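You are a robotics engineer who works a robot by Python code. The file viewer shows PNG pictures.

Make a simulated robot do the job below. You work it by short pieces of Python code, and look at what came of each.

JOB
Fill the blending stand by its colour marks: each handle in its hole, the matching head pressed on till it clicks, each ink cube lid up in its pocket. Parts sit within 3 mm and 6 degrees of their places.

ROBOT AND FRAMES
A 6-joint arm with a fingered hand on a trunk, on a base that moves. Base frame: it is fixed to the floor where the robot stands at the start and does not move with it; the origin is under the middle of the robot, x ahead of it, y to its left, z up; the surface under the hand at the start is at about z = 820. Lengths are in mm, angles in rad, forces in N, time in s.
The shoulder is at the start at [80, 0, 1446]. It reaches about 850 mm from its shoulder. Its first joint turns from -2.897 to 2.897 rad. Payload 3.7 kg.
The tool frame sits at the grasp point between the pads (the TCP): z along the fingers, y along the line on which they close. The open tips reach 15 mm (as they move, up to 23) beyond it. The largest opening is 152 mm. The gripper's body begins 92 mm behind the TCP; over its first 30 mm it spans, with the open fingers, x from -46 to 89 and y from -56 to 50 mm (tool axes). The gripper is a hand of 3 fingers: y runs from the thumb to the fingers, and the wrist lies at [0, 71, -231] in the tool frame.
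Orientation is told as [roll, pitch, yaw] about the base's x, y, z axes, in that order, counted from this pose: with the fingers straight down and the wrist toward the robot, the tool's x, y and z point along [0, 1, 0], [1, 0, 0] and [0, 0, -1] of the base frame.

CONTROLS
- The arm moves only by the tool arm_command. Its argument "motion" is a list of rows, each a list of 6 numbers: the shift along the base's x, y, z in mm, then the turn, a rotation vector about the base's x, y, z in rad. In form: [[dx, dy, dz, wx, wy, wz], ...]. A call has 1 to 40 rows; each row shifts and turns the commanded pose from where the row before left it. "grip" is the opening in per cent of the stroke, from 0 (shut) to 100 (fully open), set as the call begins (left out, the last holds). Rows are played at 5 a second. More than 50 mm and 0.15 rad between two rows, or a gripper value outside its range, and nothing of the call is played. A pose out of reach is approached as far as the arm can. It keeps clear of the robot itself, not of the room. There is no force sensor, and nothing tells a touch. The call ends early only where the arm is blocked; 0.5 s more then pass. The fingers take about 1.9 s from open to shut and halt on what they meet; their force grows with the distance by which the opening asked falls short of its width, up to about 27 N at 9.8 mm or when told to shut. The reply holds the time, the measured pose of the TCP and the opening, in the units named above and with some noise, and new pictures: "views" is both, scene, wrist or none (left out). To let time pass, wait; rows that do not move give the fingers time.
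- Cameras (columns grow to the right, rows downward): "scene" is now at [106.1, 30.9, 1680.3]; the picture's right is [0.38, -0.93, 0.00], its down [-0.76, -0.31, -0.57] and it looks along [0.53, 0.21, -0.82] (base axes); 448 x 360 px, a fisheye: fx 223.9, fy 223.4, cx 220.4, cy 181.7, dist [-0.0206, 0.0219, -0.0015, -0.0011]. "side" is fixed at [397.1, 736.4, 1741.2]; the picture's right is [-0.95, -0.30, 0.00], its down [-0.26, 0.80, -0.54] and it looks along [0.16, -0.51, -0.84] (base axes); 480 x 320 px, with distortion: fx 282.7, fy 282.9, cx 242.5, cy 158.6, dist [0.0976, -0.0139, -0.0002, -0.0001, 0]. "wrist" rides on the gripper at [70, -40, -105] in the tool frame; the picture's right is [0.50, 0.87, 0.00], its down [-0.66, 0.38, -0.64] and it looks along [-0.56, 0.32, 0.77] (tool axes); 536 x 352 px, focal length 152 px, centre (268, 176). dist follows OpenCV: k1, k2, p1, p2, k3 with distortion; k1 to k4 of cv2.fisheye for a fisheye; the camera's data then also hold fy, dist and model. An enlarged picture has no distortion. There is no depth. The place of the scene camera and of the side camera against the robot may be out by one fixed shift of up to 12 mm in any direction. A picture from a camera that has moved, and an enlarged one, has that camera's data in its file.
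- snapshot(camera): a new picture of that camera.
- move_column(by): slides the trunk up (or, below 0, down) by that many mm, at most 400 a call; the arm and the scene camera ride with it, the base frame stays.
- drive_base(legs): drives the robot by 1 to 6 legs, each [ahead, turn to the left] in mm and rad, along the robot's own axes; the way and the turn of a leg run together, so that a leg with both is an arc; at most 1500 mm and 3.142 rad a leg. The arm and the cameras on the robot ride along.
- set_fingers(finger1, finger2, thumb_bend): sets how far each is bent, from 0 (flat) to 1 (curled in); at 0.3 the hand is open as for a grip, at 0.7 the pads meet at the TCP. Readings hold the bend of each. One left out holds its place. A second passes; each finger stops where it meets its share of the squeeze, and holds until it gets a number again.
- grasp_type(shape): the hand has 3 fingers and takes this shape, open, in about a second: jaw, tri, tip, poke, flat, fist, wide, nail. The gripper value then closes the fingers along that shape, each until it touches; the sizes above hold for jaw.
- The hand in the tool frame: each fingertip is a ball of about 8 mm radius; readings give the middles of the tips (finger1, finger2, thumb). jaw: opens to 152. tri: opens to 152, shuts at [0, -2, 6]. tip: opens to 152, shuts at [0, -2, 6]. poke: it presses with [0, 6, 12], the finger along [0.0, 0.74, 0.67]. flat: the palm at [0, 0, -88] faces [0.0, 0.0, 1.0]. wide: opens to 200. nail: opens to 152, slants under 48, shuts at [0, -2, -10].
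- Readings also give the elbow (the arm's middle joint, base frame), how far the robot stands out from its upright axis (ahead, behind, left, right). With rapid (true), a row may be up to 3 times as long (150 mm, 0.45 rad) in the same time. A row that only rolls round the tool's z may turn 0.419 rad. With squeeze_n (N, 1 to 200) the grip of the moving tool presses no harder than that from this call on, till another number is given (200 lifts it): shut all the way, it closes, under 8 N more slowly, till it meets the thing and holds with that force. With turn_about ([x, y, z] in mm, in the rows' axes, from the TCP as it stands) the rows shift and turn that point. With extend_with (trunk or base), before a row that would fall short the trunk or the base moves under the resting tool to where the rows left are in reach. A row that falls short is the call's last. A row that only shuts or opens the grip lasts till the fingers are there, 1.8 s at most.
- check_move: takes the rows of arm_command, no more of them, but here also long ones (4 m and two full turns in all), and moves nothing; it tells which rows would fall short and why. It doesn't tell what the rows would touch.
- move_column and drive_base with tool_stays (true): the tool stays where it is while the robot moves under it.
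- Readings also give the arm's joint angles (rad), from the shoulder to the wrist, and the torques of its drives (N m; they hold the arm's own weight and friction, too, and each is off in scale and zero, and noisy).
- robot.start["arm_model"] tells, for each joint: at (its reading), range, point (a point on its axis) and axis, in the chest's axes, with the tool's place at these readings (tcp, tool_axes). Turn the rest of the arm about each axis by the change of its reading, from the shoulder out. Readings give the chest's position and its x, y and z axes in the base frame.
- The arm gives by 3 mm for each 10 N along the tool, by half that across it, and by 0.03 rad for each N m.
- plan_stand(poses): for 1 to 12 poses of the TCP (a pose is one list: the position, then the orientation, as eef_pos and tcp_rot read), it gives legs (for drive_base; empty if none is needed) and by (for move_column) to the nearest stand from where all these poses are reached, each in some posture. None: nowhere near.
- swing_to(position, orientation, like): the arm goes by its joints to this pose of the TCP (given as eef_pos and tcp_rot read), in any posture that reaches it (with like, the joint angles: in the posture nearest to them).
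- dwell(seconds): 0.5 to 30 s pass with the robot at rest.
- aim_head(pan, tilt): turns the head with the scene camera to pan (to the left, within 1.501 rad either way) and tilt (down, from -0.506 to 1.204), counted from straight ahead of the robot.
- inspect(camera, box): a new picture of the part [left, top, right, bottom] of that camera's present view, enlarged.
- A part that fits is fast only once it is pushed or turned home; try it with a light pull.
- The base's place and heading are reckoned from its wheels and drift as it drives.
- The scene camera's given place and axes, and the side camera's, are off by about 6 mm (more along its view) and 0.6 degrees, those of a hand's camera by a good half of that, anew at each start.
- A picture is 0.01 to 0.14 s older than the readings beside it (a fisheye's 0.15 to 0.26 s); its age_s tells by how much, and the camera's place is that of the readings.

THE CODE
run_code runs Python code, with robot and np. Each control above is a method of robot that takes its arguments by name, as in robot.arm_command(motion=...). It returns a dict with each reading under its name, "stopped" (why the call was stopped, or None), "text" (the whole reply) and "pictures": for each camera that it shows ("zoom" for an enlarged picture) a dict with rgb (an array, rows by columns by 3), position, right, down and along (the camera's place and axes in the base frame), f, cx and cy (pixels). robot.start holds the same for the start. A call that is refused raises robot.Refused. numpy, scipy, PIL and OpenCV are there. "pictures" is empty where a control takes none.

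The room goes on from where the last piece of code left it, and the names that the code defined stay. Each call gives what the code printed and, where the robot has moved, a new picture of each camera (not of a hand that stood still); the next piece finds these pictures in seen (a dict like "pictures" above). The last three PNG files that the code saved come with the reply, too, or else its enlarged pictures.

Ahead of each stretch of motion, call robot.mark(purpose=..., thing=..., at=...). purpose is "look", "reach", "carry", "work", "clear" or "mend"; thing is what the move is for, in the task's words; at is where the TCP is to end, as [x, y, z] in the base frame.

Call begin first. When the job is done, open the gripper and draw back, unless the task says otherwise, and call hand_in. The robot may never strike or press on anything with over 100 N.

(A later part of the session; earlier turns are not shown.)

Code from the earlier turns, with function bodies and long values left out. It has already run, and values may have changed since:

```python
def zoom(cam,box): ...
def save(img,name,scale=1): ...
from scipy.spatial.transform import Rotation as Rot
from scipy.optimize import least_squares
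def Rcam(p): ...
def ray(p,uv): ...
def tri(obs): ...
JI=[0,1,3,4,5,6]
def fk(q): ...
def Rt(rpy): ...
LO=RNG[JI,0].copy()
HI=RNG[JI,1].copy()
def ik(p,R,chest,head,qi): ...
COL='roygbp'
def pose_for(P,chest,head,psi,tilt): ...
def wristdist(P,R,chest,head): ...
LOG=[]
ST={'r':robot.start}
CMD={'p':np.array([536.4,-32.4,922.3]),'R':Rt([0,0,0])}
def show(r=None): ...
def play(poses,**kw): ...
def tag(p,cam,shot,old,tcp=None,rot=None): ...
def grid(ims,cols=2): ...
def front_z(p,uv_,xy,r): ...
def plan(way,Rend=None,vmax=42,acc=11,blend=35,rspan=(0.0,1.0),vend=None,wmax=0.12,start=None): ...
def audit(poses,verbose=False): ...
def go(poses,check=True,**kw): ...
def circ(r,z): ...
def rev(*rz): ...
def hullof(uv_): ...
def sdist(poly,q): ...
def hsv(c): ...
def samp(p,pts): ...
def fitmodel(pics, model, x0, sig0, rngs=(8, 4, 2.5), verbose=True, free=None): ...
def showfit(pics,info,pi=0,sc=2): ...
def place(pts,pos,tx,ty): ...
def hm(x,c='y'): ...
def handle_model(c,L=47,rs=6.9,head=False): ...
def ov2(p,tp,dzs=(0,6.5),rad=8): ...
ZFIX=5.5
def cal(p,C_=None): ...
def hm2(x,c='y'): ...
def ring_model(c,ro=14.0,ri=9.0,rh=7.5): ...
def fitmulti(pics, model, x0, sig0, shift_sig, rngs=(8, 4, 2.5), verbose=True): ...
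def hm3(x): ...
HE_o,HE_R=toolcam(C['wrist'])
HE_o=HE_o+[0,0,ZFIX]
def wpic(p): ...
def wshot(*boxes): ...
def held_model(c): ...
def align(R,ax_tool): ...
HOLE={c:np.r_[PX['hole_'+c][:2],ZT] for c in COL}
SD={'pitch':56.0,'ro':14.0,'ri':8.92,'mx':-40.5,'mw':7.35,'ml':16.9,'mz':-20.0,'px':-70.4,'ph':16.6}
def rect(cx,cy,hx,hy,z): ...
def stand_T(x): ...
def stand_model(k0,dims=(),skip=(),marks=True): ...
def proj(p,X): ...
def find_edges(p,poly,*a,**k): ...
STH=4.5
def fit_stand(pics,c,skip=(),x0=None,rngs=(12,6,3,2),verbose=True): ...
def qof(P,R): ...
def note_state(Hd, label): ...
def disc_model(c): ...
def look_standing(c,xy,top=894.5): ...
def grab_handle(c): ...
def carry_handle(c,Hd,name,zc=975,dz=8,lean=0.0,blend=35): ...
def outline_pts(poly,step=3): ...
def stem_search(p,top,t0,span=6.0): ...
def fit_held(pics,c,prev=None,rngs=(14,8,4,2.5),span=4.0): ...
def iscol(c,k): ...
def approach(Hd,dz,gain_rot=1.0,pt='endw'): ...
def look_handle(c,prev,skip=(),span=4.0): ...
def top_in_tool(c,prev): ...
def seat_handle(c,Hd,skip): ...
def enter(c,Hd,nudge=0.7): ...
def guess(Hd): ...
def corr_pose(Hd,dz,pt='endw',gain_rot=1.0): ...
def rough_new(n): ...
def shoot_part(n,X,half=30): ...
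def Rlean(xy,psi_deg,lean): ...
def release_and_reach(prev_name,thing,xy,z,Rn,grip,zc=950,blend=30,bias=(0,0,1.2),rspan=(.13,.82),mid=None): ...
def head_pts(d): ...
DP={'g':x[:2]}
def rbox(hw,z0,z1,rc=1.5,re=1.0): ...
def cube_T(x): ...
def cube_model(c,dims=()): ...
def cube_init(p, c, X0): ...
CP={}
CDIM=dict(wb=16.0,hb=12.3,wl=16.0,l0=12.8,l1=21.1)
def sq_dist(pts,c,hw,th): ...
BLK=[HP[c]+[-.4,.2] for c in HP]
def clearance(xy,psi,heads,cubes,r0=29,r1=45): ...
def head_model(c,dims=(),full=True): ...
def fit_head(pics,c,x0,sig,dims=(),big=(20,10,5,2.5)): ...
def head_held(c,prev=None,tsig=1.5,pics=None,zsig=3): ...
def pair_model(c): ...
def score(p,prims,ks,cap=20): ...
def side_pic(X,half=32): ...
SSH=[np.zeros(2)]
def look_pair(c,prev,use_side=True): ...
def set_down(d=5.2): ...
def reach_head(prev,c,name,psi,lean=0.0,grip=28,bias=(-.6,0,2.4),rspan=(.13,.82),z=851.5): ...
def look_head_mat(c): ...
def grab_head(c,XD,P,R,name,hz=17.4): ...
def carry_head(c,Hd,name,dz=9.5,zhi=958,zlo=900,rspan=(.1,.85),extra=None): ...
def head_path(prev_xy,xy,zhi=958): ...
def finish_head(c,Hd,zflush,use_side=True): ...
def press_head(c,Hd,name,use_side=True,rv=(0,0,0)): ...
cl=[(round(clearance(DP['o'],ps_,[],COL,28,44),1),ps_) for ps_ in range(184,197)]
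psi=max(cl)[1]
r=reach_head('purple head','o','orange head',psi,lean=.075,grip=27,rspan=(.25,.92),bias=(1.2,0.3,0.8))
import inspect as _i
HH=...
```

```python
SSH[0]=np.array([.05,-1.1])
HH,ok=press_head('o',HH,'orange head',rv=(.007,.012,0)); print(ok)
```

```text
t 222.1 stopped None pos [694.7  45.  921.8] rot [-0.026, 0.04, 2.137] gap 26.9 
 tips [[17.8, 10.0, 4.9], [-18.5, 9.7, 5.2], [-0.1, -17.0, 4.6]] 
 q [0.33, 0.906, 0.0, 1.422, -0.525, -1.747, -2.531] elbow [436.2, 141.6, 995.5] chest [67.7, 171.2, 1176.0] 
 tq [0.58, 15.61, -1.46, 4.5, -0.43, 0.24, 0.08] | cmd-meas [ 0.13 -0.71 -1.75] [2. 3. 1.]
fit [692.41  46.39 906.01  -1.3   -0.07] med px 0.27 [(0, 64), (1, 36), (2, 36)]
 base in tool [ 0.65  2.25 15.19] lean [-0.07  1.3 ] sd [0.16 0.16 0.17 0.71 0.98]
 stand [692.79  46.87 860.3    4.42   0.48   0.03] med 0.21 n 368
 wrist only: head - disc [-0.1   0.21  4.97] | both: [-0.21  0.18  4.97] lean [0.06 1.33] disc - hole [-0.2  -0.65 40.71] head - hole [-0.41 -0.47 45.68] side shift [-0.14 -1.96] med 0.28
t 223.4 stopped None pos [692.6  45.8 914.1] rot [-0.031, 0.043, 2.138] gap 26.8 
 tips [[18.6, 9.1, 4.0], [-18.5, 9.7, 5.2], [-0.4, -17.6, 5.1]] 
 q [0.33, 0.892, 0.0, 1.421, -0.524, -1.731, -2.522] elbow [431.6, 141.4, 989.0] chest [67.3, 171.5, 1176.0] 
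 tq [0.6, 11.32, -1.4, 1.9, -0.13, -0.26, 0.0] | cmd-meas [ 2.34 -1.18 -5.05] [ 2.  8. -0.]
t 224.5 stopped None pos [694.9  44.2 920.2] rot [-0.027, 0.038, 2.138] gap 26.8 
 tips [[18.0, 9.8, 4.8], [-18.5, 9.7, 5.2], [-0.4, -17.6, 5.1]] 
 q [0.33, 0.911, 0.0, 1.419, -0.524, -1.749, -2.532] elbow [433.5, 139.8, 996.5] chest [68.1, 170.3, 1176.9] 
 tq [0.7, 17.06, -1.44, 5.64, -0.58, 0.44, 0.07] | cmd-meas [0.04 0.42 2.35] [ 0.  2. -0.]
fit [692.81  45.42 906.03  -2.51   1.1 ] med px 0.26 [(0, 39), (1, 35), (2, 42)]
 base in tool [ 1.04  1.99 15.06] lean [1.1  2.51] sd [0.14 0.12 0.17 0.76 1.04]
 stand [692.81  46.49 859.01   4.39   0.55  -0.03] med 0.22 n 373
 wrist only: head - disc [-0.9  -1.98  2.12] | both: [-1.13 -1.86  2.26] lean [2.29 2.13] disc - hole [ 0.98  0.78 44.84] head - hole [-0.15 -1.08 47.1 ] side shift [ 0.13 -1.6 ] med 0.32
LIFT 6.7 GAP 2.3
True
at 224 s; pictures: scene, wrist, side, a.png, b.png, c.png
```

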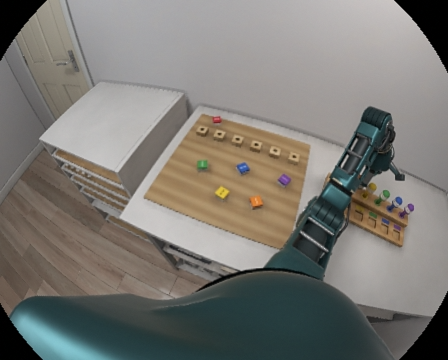

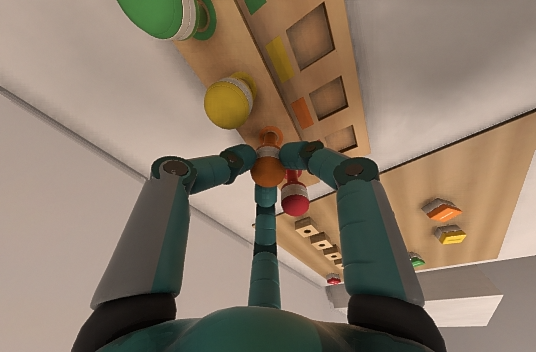

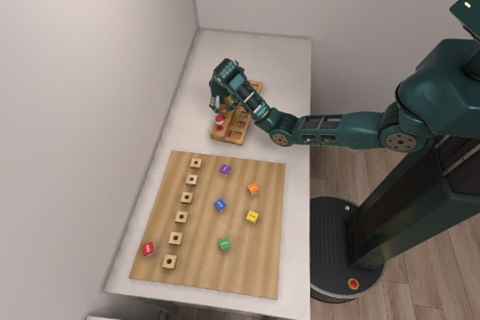

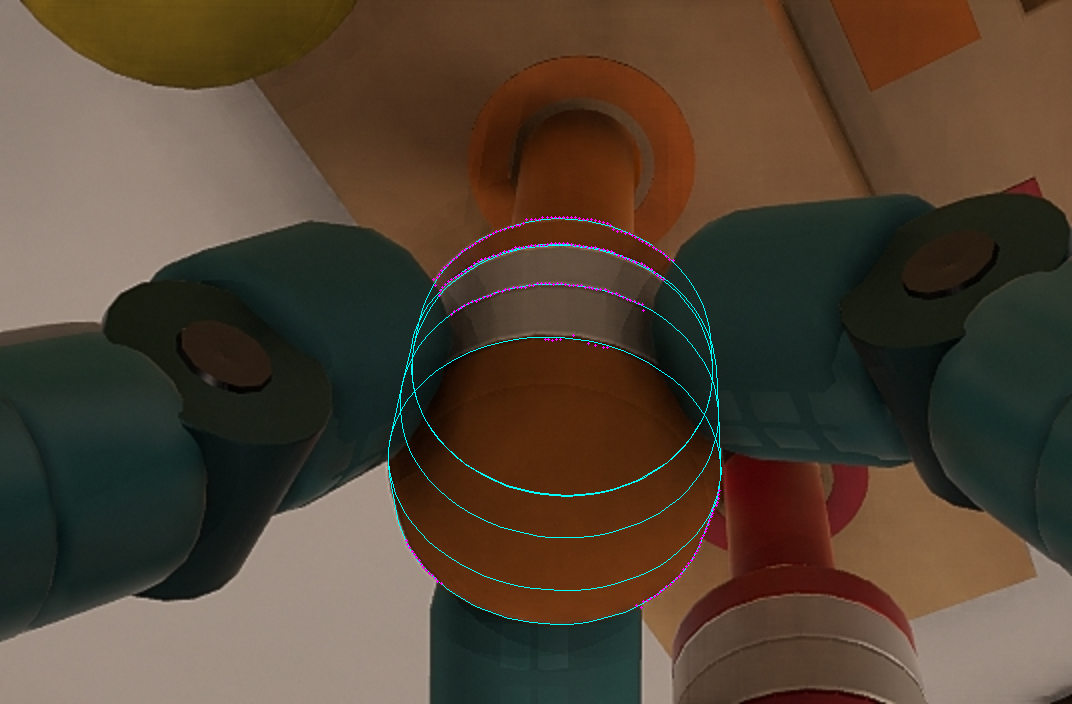

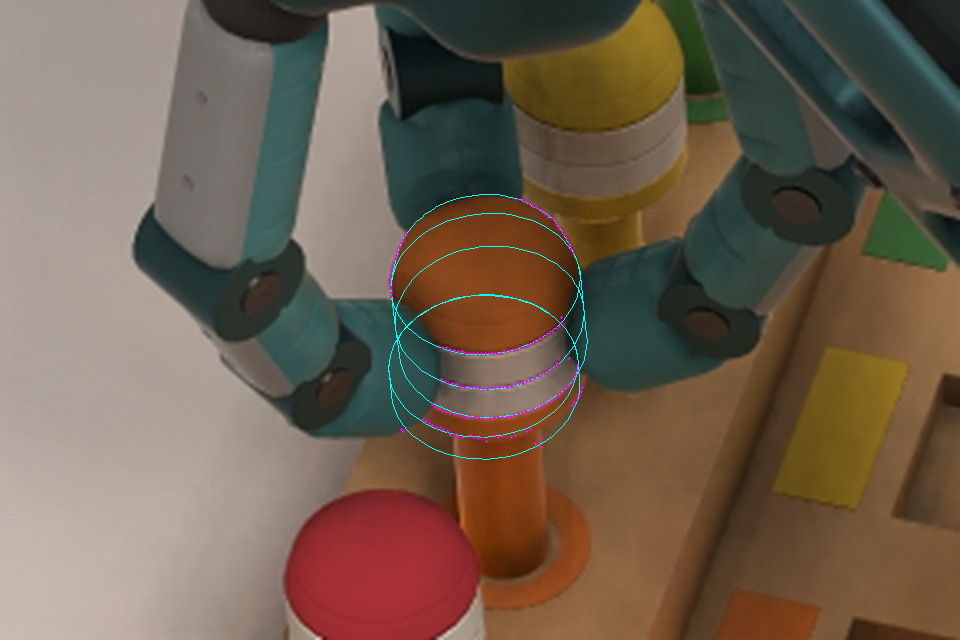

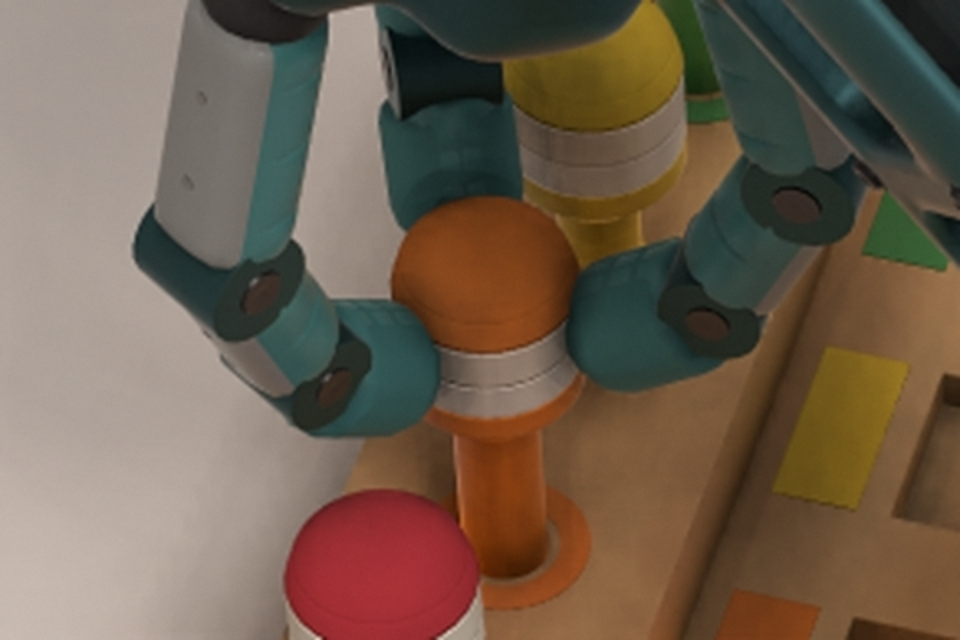

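```python
set_down(6.5)
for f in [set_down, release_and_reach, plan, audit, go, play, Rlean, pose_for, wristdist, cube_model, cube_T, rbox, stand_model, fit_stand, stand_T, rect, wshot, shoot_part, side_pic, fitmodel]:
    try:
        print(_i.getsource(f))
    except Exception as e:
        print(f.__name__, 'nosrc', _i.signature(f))
print(CDIM, SD, CP, HOLE, BLK)
```

```text
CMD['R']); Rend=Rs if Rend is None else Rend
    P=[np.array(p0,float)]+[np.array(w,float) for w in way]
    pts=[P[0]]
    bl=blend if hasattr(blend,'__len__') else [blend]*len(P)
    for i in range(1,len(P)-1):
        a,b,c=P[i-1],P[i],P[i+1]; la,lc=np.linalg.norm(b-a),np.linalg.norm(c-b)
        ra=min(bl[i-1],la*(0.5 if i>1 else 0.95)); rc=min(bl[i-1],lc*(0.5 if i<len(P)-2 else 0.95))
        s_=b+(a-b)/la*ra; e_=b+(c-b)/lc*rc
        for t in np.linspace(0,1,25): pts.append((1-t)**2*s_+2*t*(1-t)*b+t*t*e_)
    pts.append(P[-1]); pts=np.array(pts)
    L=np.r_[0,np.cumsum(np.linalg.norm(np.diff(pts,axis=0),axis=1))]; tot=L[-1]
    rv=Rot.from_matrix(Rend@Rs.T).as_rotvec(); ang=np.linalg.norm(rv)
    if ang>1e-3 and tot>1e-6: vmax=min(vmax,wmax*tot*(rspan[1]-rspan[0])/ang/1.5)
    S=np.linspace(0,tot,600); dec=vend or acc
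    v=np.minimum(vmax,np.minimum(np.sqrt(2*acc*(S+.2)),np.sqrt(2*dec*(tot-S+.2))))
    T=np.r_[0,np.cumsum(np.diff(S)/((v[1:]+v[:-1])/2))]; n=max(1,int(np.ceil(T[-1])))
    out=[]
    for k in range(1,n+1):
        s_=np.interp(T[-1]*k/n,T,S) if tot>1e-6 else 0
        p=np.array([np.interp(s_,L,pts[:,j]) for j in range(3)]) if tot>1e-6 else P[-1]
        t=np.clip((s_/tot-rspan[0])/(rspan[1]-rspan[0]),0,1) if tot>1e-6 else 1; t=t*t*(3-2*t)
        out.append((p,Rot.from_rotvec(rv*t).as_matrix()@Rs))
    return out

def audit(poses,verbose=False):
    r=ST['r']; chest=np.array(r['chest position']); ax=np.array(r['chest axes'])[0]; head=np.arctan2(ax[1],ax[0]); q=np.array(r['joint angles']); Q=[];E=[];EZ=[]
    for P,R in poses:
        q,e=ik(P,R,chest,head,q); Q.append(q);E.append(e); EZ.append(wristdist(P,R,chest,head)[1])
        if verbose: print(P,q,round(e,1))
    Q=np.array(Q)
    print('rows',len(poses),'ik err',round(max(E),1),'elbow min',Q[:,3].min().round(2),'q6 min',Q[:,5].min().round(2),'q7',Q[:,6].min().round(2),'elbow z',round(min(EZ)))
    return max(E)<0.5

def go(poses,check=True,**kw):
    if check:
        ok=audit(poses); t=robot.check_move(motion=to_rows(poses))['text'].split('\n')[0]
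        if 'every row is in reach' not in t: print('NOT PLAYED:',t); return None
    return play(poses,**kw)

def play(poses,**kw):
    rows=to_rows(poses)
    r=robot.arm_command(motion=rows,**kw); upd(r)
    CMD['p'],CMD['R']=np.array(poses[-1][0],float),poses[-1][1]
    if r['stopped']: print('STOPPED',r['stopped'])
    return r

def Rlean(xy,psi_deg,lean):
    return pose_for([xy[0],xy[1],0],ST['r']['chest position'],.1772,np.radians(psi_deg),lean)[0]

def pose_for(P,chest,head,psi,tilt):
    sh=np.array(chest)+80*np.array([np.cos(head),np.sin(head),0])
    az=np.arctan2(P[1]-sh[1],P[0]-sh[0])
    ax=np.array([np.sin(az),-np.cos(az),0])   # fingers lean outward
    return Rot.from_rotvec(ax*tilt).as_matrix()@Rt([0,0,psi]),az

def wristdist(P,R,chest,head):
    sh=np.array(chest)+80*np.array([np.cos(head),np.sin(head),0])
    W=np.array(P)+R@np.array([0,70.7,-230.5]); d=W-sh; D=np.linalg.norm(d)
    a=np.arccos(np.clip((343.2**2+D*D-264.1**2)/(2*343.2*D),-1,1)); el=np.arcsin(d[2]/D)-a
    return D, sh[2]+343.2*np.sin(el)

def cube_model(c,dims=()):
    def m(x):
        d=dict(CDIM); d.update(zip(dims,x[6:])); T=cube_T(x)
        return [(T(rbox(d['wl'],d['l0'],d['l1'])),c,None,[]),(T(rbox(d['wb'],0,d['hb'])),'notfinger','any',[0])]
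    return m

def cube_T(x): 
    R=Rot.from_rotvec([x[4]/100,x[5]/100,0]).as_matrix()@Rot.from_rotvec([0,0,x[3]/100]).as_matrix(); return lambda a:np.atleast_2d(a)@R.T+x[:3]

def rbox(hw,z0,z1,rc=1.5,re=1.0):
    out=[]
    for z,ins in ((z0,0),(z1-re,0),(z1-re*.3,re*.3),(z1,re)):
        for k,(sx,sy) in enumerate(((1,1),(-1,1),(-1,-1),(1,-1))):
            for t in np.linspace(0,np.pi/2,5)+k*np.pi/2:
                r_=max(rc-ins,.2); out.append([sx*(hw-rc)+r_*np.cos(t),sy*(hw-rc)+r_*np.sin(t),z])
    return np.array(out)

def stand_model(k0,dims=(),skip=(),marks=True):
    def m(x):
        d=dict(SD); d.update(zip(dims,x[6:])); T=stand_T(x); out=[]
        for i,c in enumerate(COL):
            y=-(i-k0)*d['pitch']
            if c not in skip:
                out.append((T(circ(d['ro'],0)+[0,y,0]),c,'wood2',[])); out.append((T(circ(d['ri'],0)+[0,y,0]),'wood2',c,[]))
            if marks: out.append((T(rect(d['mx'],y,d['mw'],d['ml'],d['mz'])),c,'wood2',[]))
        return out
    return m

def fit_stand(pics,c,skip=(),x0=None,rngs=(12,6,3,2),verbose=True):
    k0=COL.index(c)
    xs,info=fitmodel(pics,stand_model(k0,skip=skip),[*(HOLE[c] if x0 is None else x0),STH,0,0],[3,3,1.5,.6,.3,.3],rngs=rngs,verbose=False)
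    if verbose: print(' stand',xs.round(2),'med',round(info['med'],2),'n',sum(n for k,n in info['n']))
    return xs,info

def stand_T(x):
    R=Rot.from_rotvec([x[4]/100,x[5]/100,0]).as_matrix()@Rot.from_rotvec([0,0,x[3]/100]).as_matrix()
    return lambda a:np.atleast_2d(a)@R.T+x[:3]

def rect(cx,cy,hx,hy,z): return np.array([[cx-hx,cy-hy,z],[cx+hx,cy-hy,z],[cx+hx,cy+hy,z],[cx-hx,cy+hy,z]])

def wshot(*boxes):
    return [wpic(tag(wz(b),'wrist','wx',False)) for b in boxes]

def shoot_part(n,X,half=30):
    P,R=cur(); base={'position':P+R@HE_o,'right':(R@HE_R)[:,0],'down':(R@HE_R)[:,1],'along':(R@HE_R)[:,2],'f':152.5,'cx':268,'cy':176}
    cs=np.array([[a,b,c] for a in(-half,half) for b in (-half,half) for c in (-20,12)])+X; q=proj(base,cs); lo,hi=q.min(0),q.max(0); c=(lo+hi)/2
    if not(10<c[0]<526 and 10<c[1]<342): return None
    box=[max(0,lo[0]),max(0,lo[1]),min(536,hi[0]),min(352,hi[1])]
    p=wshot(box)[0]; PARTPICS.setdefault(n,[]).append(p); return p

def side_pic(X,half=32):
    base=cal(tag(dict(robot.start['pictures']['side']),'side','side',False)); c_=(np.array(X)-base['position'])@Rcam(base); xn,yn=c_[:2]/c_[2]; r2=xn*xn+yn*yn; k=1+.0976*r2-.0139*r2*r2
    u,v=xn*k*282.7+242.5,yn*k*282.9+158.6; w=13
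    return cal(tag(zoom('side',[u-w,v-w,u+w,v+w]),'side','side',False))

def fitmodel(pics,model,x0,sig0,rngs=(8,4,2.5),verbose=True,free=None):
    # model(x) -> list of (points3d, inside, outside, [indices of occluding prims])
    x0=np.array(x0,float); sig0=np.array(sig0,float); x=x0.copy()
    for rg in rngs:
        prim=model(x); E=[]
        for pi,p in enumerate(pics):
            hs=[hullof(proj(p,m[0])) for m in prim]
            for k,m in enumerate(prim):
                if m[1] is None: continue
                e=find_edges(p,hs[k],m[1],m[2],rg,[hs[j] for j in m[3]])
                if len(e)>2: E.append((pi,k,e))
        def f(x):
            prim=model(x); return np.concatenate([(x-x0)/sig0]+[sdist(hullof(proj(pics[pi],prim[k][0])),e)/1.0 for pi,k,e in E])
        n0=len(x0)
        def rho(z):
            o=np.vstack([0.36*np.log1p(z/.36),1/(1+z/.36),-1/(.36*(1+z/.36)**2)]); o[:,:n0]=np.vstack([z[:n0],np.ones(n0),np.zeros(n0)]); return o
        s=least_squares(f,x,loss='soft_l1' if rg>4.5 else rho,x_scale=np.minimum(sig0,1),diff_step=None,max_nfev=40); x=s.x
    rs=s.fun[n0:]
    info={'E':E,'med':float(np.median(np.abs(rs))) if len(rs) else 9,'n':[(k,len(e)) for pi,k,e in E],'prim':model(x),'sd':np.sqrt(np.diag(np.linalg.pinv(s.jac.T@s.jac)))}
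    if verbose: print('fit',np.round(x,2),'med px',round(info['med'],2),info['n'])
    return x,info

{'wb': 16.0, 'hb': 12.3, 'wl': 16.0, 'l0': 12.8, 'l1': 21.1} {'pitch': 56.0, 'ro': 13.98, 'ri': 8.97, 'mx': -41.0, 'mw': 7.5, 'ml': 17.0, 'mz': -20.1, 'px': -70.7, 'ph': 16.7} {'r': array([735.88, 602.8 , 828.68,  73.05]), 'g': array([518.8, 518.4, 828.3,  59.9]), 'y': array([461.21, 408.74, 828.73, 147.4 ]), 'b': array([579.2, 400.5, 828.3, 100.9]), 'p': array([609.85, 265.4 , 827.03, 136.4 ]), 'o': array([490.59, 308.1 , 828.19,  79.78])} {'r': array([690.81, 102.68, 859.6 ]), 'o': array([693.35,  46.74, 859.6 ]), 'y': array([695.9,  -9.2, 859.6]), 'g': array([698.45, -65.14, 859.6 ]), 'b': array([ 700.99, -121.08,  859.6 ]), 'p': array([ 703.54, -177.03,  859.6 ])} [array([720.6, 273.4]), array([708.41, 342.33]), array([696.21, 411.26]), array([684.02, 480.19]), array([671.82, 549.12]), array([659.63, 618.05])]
at 225 s; pictures: scene, wrist, side
```

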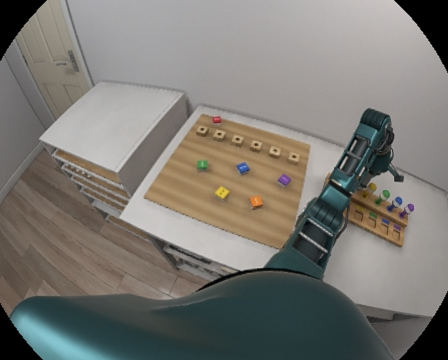

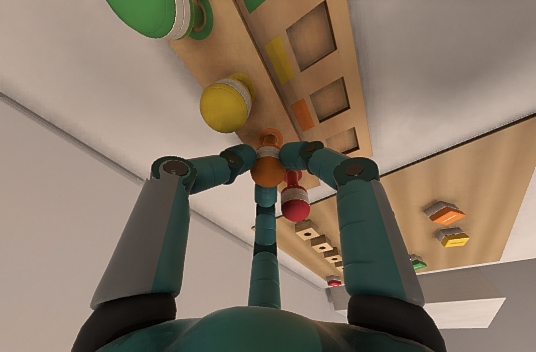

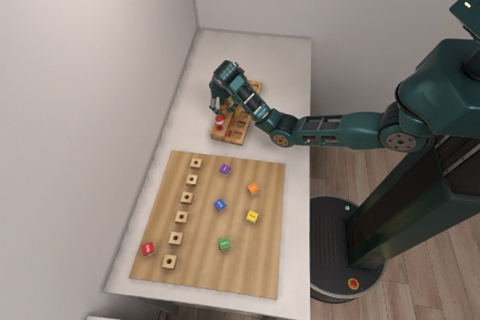

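```python
show()
```

```text
(way, Rend=None, vmax=42, acc=11, blend=35, rspan=(0.0, 1.0), vend=None, wmax=0.12, start=None)
t 225.4 stopped None pos [694.   43.3 914.2] rot [-0.027, 0.038, 2.138] gap 26.8 
 tips [[18.0, 9.8, 4.8], [-18.5, 9.7, 5.2], [-0.4, -17.6, 5.1]] 
 q [0.33, 0.899, 0.0, 1.417, -0.524, -1.737, -2.525] elbow [433.9, 143.4, 992.7] chest [68.0, 170.3, 1176.9] 
 tq [0.57, 16.53, -1.46, 5.63, -0.58, 0.47, 0.07] | cmd-meas [0.94 1.32 1.85] [ 0.  2. -0.]
at 225 s; pictures: none, as the robot has not moved
```

```python
S=cal(tag(zoom('side',[198,68,254,124]),'side','side',False)); save(S,'a.png',2)
C=cal(tag(zoom('scene',[350,130,415,195]),'scene','scene',False)); save(C,'b.png',2)
Wp=wshot([130,100,400,280])[0]; save(Wp,'c.png',2)
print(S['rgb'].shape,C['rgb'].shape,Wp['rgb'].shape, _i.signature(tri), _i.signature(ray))
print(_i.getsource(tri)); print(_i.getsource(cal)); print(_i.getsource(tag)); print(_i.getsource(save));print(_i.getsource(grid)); print(HE_o,HE_R)
```

```text
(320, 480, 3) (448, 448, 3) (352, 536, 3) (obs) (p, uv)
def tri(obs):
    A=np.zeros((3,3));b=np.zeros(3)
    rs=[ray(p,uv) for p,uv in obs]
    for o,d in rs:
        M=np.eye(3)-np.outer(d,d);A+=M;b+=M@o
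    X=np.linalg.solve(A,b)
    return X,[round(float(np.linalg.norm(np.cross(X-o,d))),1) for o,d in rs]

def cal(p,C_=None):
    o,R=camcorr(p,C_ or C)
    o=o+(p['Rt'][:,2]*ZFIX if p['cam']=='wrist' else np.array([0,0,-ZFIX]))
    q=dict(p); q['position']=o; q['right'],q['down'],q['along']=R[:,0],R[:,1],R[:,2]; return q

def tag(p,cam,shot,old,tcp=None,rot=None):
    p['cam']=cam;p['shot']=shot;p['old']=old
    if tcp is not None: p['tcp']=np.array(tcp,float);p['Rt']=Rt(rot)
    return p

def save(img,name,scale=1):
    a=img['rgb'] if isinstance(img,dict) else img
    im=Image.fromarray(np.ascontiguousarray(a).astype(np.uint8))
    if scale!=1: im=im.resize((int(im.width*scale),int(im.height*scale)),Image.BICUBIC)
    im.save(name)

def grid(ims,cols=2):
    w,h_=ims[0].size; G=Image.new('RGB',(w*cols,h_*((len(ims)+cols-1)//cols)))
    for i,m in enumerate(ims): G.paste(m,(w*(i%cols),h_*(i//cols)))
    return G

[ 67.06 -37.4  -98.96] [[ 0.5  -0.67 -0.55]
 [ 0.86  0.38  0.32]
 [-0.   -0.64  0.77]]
at 225 s; pictures: a.png, b.png, c.png
```

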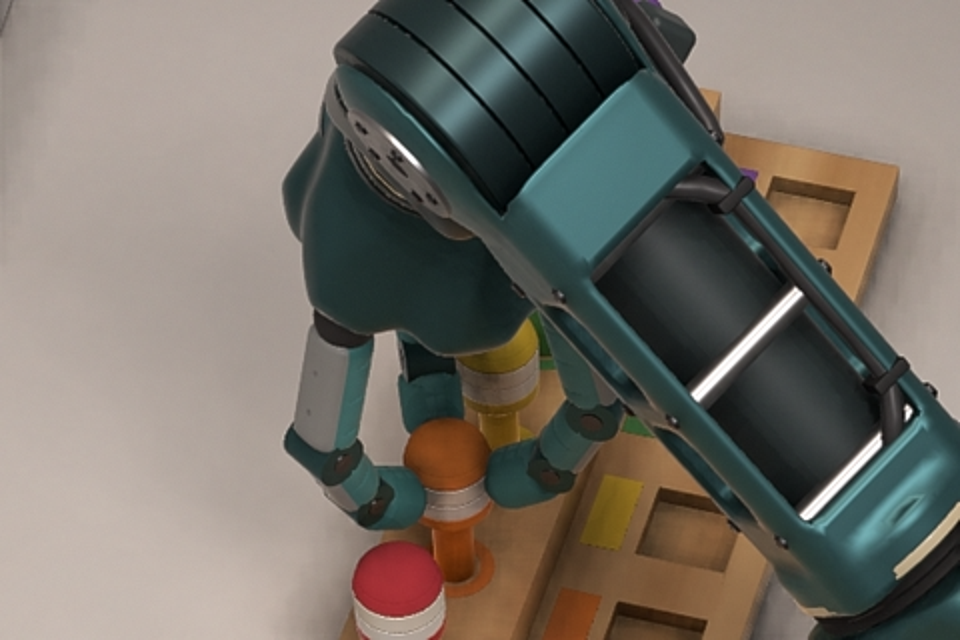

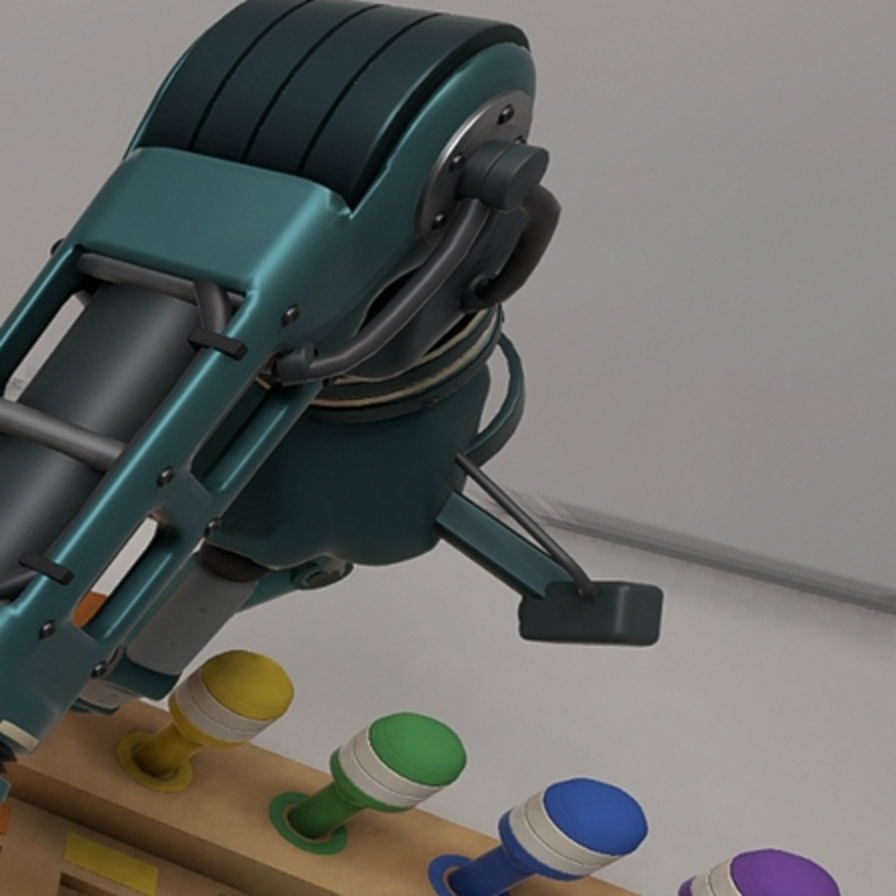

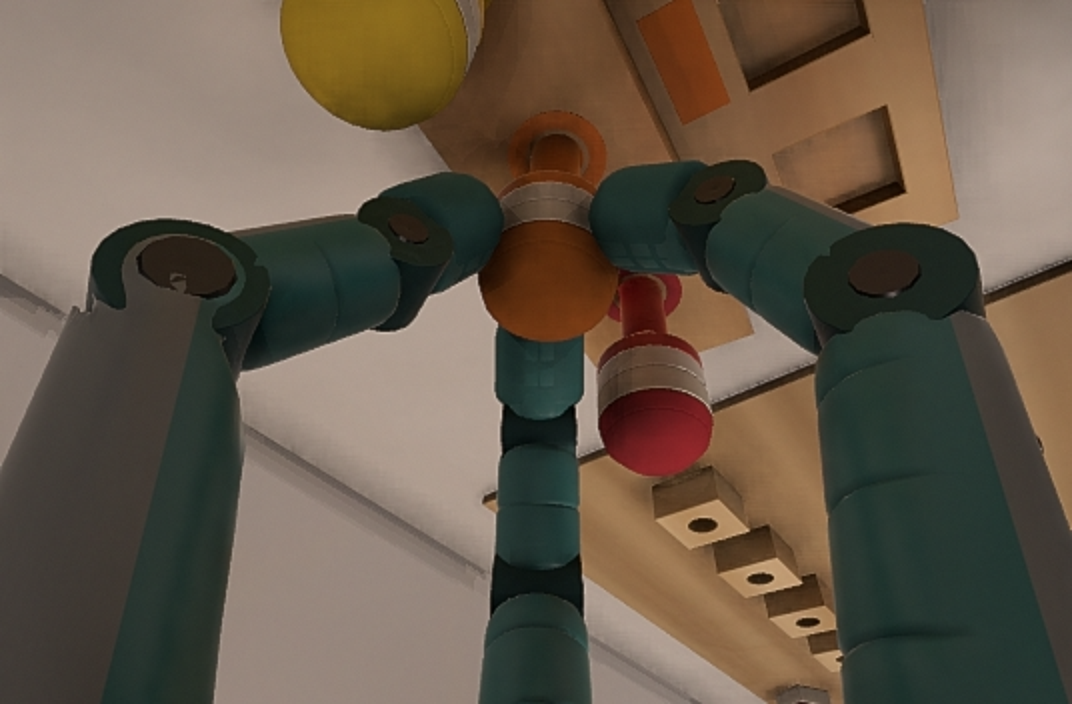

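```python
SCN=C
rawS=zoom('side',[198,68,254,124]); rawC=zoom('scene',[350,130,415,195])
def back(raw,q):
    R=Rcam(raw); o=q['position']+[0,0,ZFIX]
    return np.r_[R.T@(o-np.array(raw['position'])),Rot.from_matrix(R.T@Rcam(q)).as_rotvec()]
print(back(rawS,S),back(rawC,SCN))
# was the correction applied in the axes of the zoomed picture? (zoom keeps the camera's axes or not)
print(Rcam(rawS)-Rcam(robot.start['pictures']['side'])); print(rawS['cx'],rawS['cy'],rawS['f'])
```

```text
[ 1.64  6.48 -3.92  0.    0.   -0.  ] [-3.29 -0.01 -5.23 -0.01  0.   -0.  ]
[[0. 0. 0.]
 [0. 0. 0.]
 [0. 0. 0.]]
335.1 519.4 1638.6
at 225 s; pictures: 490_zoom.png, 491_zoom.png
```

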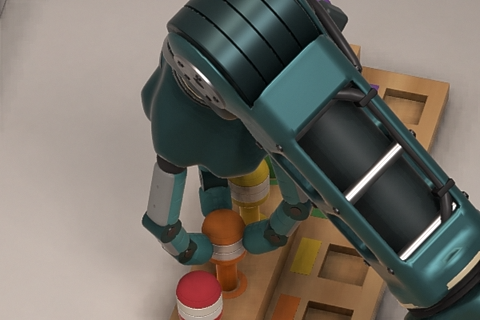

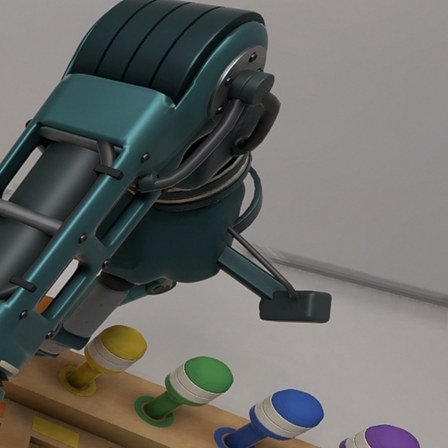

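```python
C={'side':back(rawS,S),'scene':back(rawC,SCN),'wrist':np.zeros(6)}
P,R=Wp['P'],Wp['R']
FD={'f1':np.array([.866,.5,0]),'f2':np.array([-.866,.5,0]),'th':np.array([0,-1.,0])}
def hub(f,r,z,w,cam):
    d=FD[f]; t=np.cross([0,0,1.],d); X=P+R@(d*r+[0,0,z]); s_=np.sign((R@t)@(cam['position']-X)); return X+s_*w*(R@t)
obs=[(S,'f2',0,(343,463)),(S,'f2',1,(378,508)),(S,'f1',0,(591,422)),(S,'f1',1,(549,473)),(Wp,'f1',0,(884,272)),(Wp,'f1',1,(713,188)),(Wp,'th',0,(186,264)),(Wp,'th',1,(407,227))]
def f(x):
    out=[]
    for p,fi,k,uv in obs:
        q=proj(p,hub(fi,x[2*k],x[2*k+1],x[4+k],p)[None])[0]+(x[6:8] if p is S else 0)
        out+=list((q-np.array(uv)/2)*(1 if p is S else .5))
    return np.r_[out,x[6:8]/4]
s=least_squares(f,[60,-25,38,0,11,11,0,0]); print(s.x.round(1),s.fun.round(1))
```

```text
[ 52.6 -43.4  34.2  -1.4   9.8   1.2   1.9   2.6] [ 1.1  0.6 -1.4 -1.6  1.6 -0.2 -1.4  1.1 -0.2 -0.7 -4.9  4.3  0.2  1.2 -5.4 -5.5  0.5  0.7]
at 225 s; pictures: none, as the robot has not moved
```

```python
for w in (8,10,12):
  print('w',w)
  for p,fi,k,uv in obs:
    d=FD[fi]; t=np.cross([0,0,1.],d); o,v=ray(p,np.array(uv)/2); o=R.T@(o-P); v=R.T@v; s_=np.sign(t@o); lam=(s_*w-t@o)/(t@v); X=o+lam*v
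    print(' ',p['cam'],fi,k,round(X@d,1),round(X[2],1))
for X in [(549,215),(503,215),(590,215)]:
    pass
print(proj(Wp,np.array([P+R@np.array(t) for t in ST['r']['fingertips']]))*2, proj(S,np.array([P+R@np.array(t) for t in ST['r']['fingertips']]))*2)
```

```text
w 8
  side f2 0 50.6 -38.3
  side f2 1 37.2 -5.5
  side f1 0 52.3 -38.6
  side f1 1 38.5 -8.9
  wrist f1 0 52.9 -42.1
  wrist f1 1 38.8 -9.3
  wrist th 0 53.4 -40.9
  wrist th 1 30.0 -14.7
w 10
  side f2 0 52.2 -41.3
  side f2 1 38.9 -8.5
  side f1 0 52.9 -41.0
  side f1 1 39.1 -11.3
  wrist f1 0 52.4 -44.0
  wrist f1 1 38.8 -12.4
  wrist th 0 52.9 -42.9
  wrist th 1 30.3 -17.6
w 12
  side f2 0 53.8 -44.2
  side f2 1 40.5 -11.6
  side f1 0 53.4 -43.3
  side f1 1 39.6 -13.8
  wrist f1 0 52.0 -46.0
  wrist f1 1 38.8 -15.5
  wrist th 0 52.4 -44.8
  wrist th 1 30.5 -20.4
[[625.3  221.12]
 [537.08 332.44]
 [465.44 229.36]] [[504.38 468.94]
 [397.82 487.9 ]
 [433.1  417.93]]
at 225 s; pictures: none, as the robot has not moved
```

```python
seenk=set()
for L in LOG:
    if 'fingertips' in L:
        g=round(L['finger_gap']/2)*2
        if g not in seenk:
            seenk.add(g); t=np.array(L['fingertips']); print(L['time'],L['finger_gap'],t.tolist(),np.linalg.norm(t[:,:2],axis=1))
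print({k:v for k,v in ST['r'].items() if k not in('pictures','text')}); print(LO,HI,JI)
def sdbox(p,hw=16,rc=1.5):
    q=np.abs(p)-(hw-rc); return np.linalg.norm(np.maximum(q,0))+min(max(q[0],q[1]),0)-rc
def grip_geo(rel_deg,Rb=7.5,dth=0):
    # rel_deg: hand yaw minus cube yaw; gives the TCP in the cube's frame and the tips' radius
    A=np.radians([rel_deg+60,rel_deg-60,rel_deg+180]); U=np.c_[np.cos(A),np.sin(A)]
    s=least_squares(lambda x:[sdbox(x[:2]+U[i]*(x[2]+(dth if i==2 else 0)))-Rb for i in range(3)],[0,0,27.]); x=s.x
    nn=[]
    for i in range(3):
        p=x[:2]+U[i]*(x[2]+(dth if i==2 else 0)); g=np.array([sdbox(p+[.01,0])-sdbox(p),sdbox(p+[0,.01])-sdbox(p)]); nn.append(round(float(np.degrees(np.arctan2(np.cross(U[i],g),U[i]@g))),1))
    return x,nn
for rel in (120,123,125,127.5,130,135): print(rel,*grip_geo(rel))
```

```text
0.9 151.7 [[72.4, 42.1, 5.8], [-73.1, 42.9, 5.6], [1.0, -83.2, 5.8]] [83.75 84.76 83.21]
6.0 51.5 [[29.2, 17.3, 5.5], [-29.7, 17.4, 5.7], [0.1, -34.1, 6.2]] [33.94 34.42 34.1 ]
22.3 24.3 [[14.9, 8.5, 4.5], [-11.2, 7.3, 3.9], [0.4, -15.6, 3.6]] [17.15 13.37 15.61]
23.4 47.2 [[27.9, 15.9, 7.5], [-27.8, 15.4, 6.3], [-0.3, -32.5, 6.9]] [32.11 31.78 32.5 ]
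24.2 46.2 [[28.6, 16.1, 6.3], [-27.8, 15.4, 6.3], [0.3, -32.1, 6.4]] [32.82 31.78 32.1 ]
25.7 22.9 [[9.8, 5.9, 2.1], [-10.6, 6.0, 1.9], [0.1, -12.0, 2.9]] [11.44 12.18 12.  ]
35.2 44.3 [[25.9, 15.2, 6.1], [-26.4, 15.8, 5.4], [0.1, -30.3, 5.9]] [30.03 30.77 30.3 ]
41.0 10.9 [[9.5, 5.8, 4.7], [-9.6, 6.2, 6.3], [0.7, -13.0, 6.0]] [11.13 11.43 13.02]
45.5 12.1 [[9.5, 5.8, 4.7], [-9.8, 6.4, 4.5], [0.4, -13.4, 5.3]] [11.13 11.7  13.41]
66.1 42.9 [[26.6, 15.4, 5.3], [-25.9, 15.0, 5.4], [0.2, -30.6, 6.0]] [30.74 29.93 30.6 ]
126.3 26.1 [[18.3, 9.8, 4.7], [-17.3, 9.8, 5.2], [-0.5, -18.8, 5.2]] [20.76 19.88 18.81]
134.1 27.2 [[18.3, 9.8, 4.7], [-17.3, 9.8, 5.2], [0.8, -19.8, 5.2]] [20.76 19.88 19.82]
{'stopped': None, 'time': 225.4, 'eef_pos': [694.0, 43.3, 914.2], 'tcp_rot': [-0.027, 0.038, 2.138], 'finger_gap': 26.8, 'shape': 'tri', 'bend': [0.64, 0.64, 0.64], 'fingertips': [[18.0, 9.8, 4.8], [-18.5, 9.7, 5.2], [-0.4, -17.6, 5.1]], 'joint angles': [0.33, 0.899, 0.0, 1.417, -0.524, -1.737, -2.525], 'joint torques': [0.57, 16.53, -1.46, 5.63, -0.58, 0.47, 0.07], 'elbow': [433.9, 143.4, 992.7], "joints allow a turn about the tool's z of": [0.698, -0.524], 'trunk travel left (down, up)': [-536.0, 304.0], 'robot x, y, heading': [69.6, 173.1, 0.175], 'stands out': [642.0, 268.0, 304.0, 321.0], 'chest position': [68.0, 170.3, 1176.9], 'chest axes': [[0.9842, 0.1773, -0.0001], [-0.1773, 0.9842, 0.0], [0.0001, 0.0, 1.0]], 'head pan, tilt': [0.386, 0.963]}
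[-2.86 -1.15  0.21 -2.86 -2.01 -3.  ] [2.86 2.16 2.57 2.86 0.96 3.  ] [0, 1, 3, 4, 5, 6]
120 [ 3.31  0.   26.81] [0.0, 15.7, -15.7]
123 [ 3.24 -0.4  26.78] [-3.0, 21.2, -11.3]
125 [ 3.11 -0.71 26.71] [-5.0, 25.0, -9.0]
127.5 [ 2.9  -1.1  26.63] [-7.5, 22.5, -6.6]
130 [ 2.66 -1.47 26.57] [-10.0, 20.0, -4.4]
135 [ 2.11 -2.11 26.52] [-15.0, 15.0, 0.0]
at 225 s; pictures: none, as the robot has not moved
```

```python
def pocket(c,xs=None):
    xs=np.r_[HOLE[c],STH,0,0] if xs is None else xs
    return stand_T(xs)([SD['px'],0,SD['mz']])[0]
print(STH,{c:pocket(c) for c in COL})
REL=127.5
q0=np.array(ST['r']['joint angles'])
for cz in (1260,1290,1320):
    chest=np.array([68,170.5,cz]); print('chest',cz)
    for c,psis in (('p',[115.7]),('b',[95.3,185.3]),('g',[161.8,71.8]),('y',[122]),('o',[83.2,173.2])):
        for psi in psis:
            out=[]
            for z in (850,895):
                Pq=np.r_[CP[c][:2],z]; Rq=Rt([0,0,np.radians(psi)]); q,e=ik(Pq,Rq,chest,.1772,q0); D,ez=wristdist(Pq,Rq,chest,.1772); out.append((round(e,1),round(D),round(ez),q[[1,3,5,6]].round(2).tolist()))
            print(' cube',c,psi,out)
    for c in 'pbgyor':
        out=[]
        for z in (852,895):
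            Pq=np.r_[pocket(c)[:2]+[3,-1],z]; Rq=Rt([0,0,np.radians(130.1)]); q,e=ik(Pq,Rq,chest,.1772,q0); D,ez=wristdist(Pq,Rq,chest,.1772); out.append((round(e,1),round(D),round(ez),q[[1,3,5,6]].round(2).tolist()))
        print(' pocket',c,out)
```

```text
4.5 {'r': array([620.18,  99.5 , 839.5 ]), 'o': array([622.72,  43.56, 839.5 ]), 'y': array([625.27, -12.38, 839.5 ]), 'g': array([627.82, -68.32, 839.5 ]), 'b': array([ 630.37, -124.26,  839.5 ]), 'p': array([ 632.91, -180.21,  839.5 ])}
chest 1260
 cube p 115.7 [(np.float64(86.4), 490, 988, [1.44, 0.22, -0.87, -3.0]), (np.float64(106.0), 475, 1000, [1.51, 0.22, -0.99, -3.0])]
 cube b 95.3 [(np.float64(27.3), 544, 1029, [1.56, 0.22, -0.98, -3.0]), (np.float64(37.4), 531, 1040, [1.63, 0.22, -1.1, -3.0])]
 cube b 185.3 [(np.float64(89.0), 455, 968, [1.51, 0.22, 0.46, -2.99]), (np.float64(106.1), 439, 980, [1.59, 0.22, 0.6, -3.0])]
 cube g 161.8 [(np.float64(95.3), 502, 995, [1.41, 0.22, -0.68, -3.0]), (np.float64(117.9), 488, 1007, [1.47, 0.22, -0.82, -3.0])]
 cube g 71.8 [(np.float64(0.0), 590, 1090, [1.39, 0.74, -1.49, -2.88]), (np.float64(0.0), 578, 1093, [1.53, 0.59, -1.48, -2.88])]
 cube y 122 [(np.float64(86.4), 435, 958, [1.45, 0.22, -1.13, -3.0]), (np.float64(103.0), 419, 970, [1.53, 0.22, -1.25, -3.0])]
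 cube o 83.2 [(np.float64(64.0), 440, 960, [1.5, 0.22, -1.21, -3.0]), (np.float64(77.1), 424, 972, [1.58, 0.22, -1.33, -3.0])]
 cube o 173.2 [(np.float64(194.7), 353, 928, [1.17, 0.22, -0.91, -3.0]), (np.float64(220.8), 332, 938, [1.22, 0.22, -1.08, -3.0])]
 pocket p [(np.float64(36.1), 571, 1060, [1.56, 0.22, 0.2, -3.0]), (np.float64(41.9), 559, 1068, [1.63, 0.22, 0.3, -3.0])]
 pocket b [(np.float64(39.4), 540, 1027, [1.54, 0.22, 0.26, -3.0]), (np.float64(53.4), 527, 1037, [1.62, 0.22, 0.37, -3.0])]
 pocket g [(np.float64(57.9), 514, 1005, [1.53, 0.22, 0.3, -2.96]), (np.float64(73.8), 500, 1016, [1.61, 0.22, 0.43, -2.97])]
 pocket y [(np.float64(78.3), 492, 990, [1.51, 0.22, 0.35, -2.9]), (np.float64(94.7), 478, 1002, [1.59, 0.22, 0.48, -2.91])]
 pocket o [(np.float64(97.2), 477, 980, [1.5, 0.22, 0.38, -2.84]), (np.float64(113.8), 462, 992, [1.58, 0.22, 0.52, -2.85])]
 pocket r [(np.float64(115.7), 467, 975, [1.45, 0.22, 0.25, -3.0]), (np.float64(130.5), 453, 987, [1.56, 0.22, 0.54, -2.77])]
chest 1290
 cube p 115.7 [(np.float64(72.3), 502, 1012, [1.4, 0.22, -0.78, -3.0]), (np.float64(93.1), 485, 1021, [1.46, 0.22, -0.91, -3.0])]
 cube b 95.3 [(np.float64(23.1), 554, 1055, [1.51, 0.22, -0.91, -3.0]), (np.float64(30.4), 539, 1062, [1.58, 0.22, -1.02, -3.0])]
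 cube b 185.3 [(np.float64(75.9), 468, 992, [1.45, 0.22, 0.35, -2.98]), (np.float64(95.1), 449, 1001, [1.53, 0.22, 0.51, -2.99])]
 cube g 161.8 [(np.float64(79.0), 513, 1020, [1.38, 0.22, -0.59, -3.0]), (np.float64(103.1), 497, 1029, [1.43, 0.22, -0.73, -3.0])]
 cube g 71.8 [(np.float64(0.0), 600, 1128, [1.27, 0.91, -1.53, -2.89]), (np.float64(0.0), 586, 1120, [1.44, 0.68, -1.48, -2.88])]
 cube y 122 [(np.float64(74.3), 449, 982, [1.4, 0.22, -1.04, -3.0]), (np.float64(92.2), 430, 991, [1.48, 0.22, -1.17, -3.0])]
 cube o 83.2 [(np.float64(54.3), 453, 984, [1.45, 0.22, -1.13, -3.0]), (np.float64(68.6), 434, 994, [1.52, 0.22, -1.25, -3.0])]
 cube o 173.2 [(np.float64(175.6), 369, 954, [1.14, 0.22, -0.77, -3.0]), (np.float64(203.7), 345, 961, [1.19, 0.22, -0.97, -3.0])]
 pocket p [(np.float64(35.8), 581, 1089, [1.48, 0.28, 0.19, -3.0]), (np.float64(37.1), 567, 1092, [1.58, 0.22, 0.23, -3.0])]
 pocket b [(np.float64(31.2), 550, 1052, [1.49, 0.22, 0.17, -3.0]), (np.float64(43.6), 536, 1059, [1.57, 0.22, 0.29, -3.0])]
 pocket g [(np.float64(45.4), 525, 1029, [1.47, 0.22, 0.2, -3.0]), (np.float64(62.9), 509, 1038, [1.55, 0.22, 0.34, -2.96])]
 pocket y [(np.float64(64.8), 504, 1014, [1.45, 0.22, 0.2, -3.0]), (np.float64(83.5), 488, 1023, [1.54, 0.22, 0.39, -2.9])]
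 pocket o [(np.float64(83.2), 489, 1004, [1.42, 0.22, 0.17, -3.0]), (np.float64(102.5), 472, 1013, [1.52, 0.22, 0.42, -2.84])]
 pocket r [(np.float64(98.2), 479, 999, [1.38, 0.22, 0.05, -3.0]), (np.float64(119.1), 462, 1008, [1.5, 0.22, 0.44, -2.77])]
chest 1320
 cube p 115.7 [(np.float64(57.4), 515, 1038, [1.36, 0.22, -0.7, -3.0]), (np.float64(79.4), 496, 1044, [1.42, 0.22, -0.83, -3.0])]
 cube b 95.3 [(np.float64(22.9), 566, 1084, [1.44, 0.27, -0.88, -3.0]), (np.float64(24.7), 549, 1087, [1.53, 0.22, -0.95, -3.0])]
 cube b 185.3 [(np.float64(61.2), 482, 1017, [1.39, 0.22, 0.24, -3.0]), (np.float64(82.6), 461, 1024, [1.48, 0.22, 0.41, -2.99])]
 cube g 161.8 [(np.float64(62.1), 526, 1046, [1.34, 0.22, -0.51, -3.0]), (np.float64(87.2), 507, 1052, [1.39, 0.22, -0.64, -3.0])]
 cube g 71.8 [(np.float64(2.6), 611, 1185, [1.09, 1.22, -1.65, -2.93]), (np.float64(0.0), 595, 1152, [1.33, 0.81, -1.5, -2.88])]
 cube y 122 [(np.float64(61.1), 463, 1008, [1.36, 0.22, -0.95, -3.0]), (np.float64(80.5), 442, 1015, [1.43, 0.22, -1.08, -3.0])]
 cube o 83.2 [(np.float64(43.9), 468, 1010, [1.4, 0.22, -1.04, -3.0]), (np.float64(59.2), 447, 1017, [1.47, 0.22, -1.17, -3.0])]
 cube o 173.2 [(np.float64(134.7), 387, 982, [1.32, 0.22, 0.47, -2.95]), (np.float64(185.4), 361, 986, [1.16, 0.22, -0.85, -3.0])]
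 pocket p [(np.float64(36.4), 592, 1123, [1.39, 0.37, 0.19, -3.0]), (np.float64(35.8), 576, 1119, [1.51, 0.25, 0.19, -3.0])]
 pocket b [(np.float64(27.7), 562, 1080, [1.44, 0.22, 0.1, -3.0]), (np.float64(34.4), 546, 1084, [1.51, 0.22, 0.21, -3.0])]
 pocket g [(np.float64(32.5), 537, 1056, [1.42, 0.22, 0.1, -3.0]), (np.float64(51.0), 520, 1061, [1.49, 0.22, 0.24, -3.0])]
 pocket y [(np.float64(48.9), 517, 1040, [1.39, 0.22, 0.09, -3.0]), (np.float64(71.1), 499, 1046, [1.47, 0.22, 0.25, -3.0])]
 pocket o [(np.float64(65.4), 502, 1030, [1.36, 0.22, 0.04, -3.0]), (np.float64(90.2), 483, 1037, [1.44, 0.22, 0.23, -3.0])]
 pocket r [(np.float64(78.0), 493, 1024, [1.33, 0.22, -0.11, -3.0]), (np.float64(106.2), 474, 1031, [1.41, 0.22, 0.14, -3.0])]
at 225 s; pictures: none, as the robot has not moved
```

```python
import types,dis
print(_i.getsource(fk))
used=set()
def gl(code):
    for ins in dis.get_instructions(code):
        if ins.opname=='LOAD_GLOBAL': used.add(ins.argval)
    for c_ in code.co_consts:
        if isinstance(c_,types.CodeType): gl(c_)
for k_,v_ in list(globals().items()):
    if isinstance(v_,types.FunctionType) and v_.__globals__ is globals() and k_ not in('f','hub','gl'): gl(v_.__code__)
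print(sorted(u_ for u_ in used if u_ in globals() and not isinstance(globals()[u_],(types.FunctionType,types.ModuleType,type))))
```

```text
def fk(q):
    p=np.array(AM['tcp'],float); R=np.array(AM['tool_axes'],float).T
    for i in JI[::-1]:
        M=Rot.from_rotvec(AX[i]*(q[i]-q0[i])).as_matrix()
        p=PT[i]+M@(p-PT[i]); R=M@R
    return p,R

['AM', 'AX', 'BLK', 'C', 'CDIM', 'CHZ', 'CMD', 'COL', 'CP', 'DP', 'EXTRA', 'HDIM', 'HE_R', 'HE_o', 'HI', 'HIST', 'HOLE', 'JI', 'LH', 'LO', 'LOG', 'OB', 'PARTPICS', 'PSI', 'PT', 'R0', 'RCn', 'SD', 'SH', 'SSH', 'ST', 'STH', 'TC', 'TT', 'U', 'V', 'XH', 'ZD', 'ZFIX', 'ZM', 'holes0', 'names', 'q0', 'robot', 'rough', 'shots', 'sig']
at 225 s; pictures: none, as the robot has not moved
```

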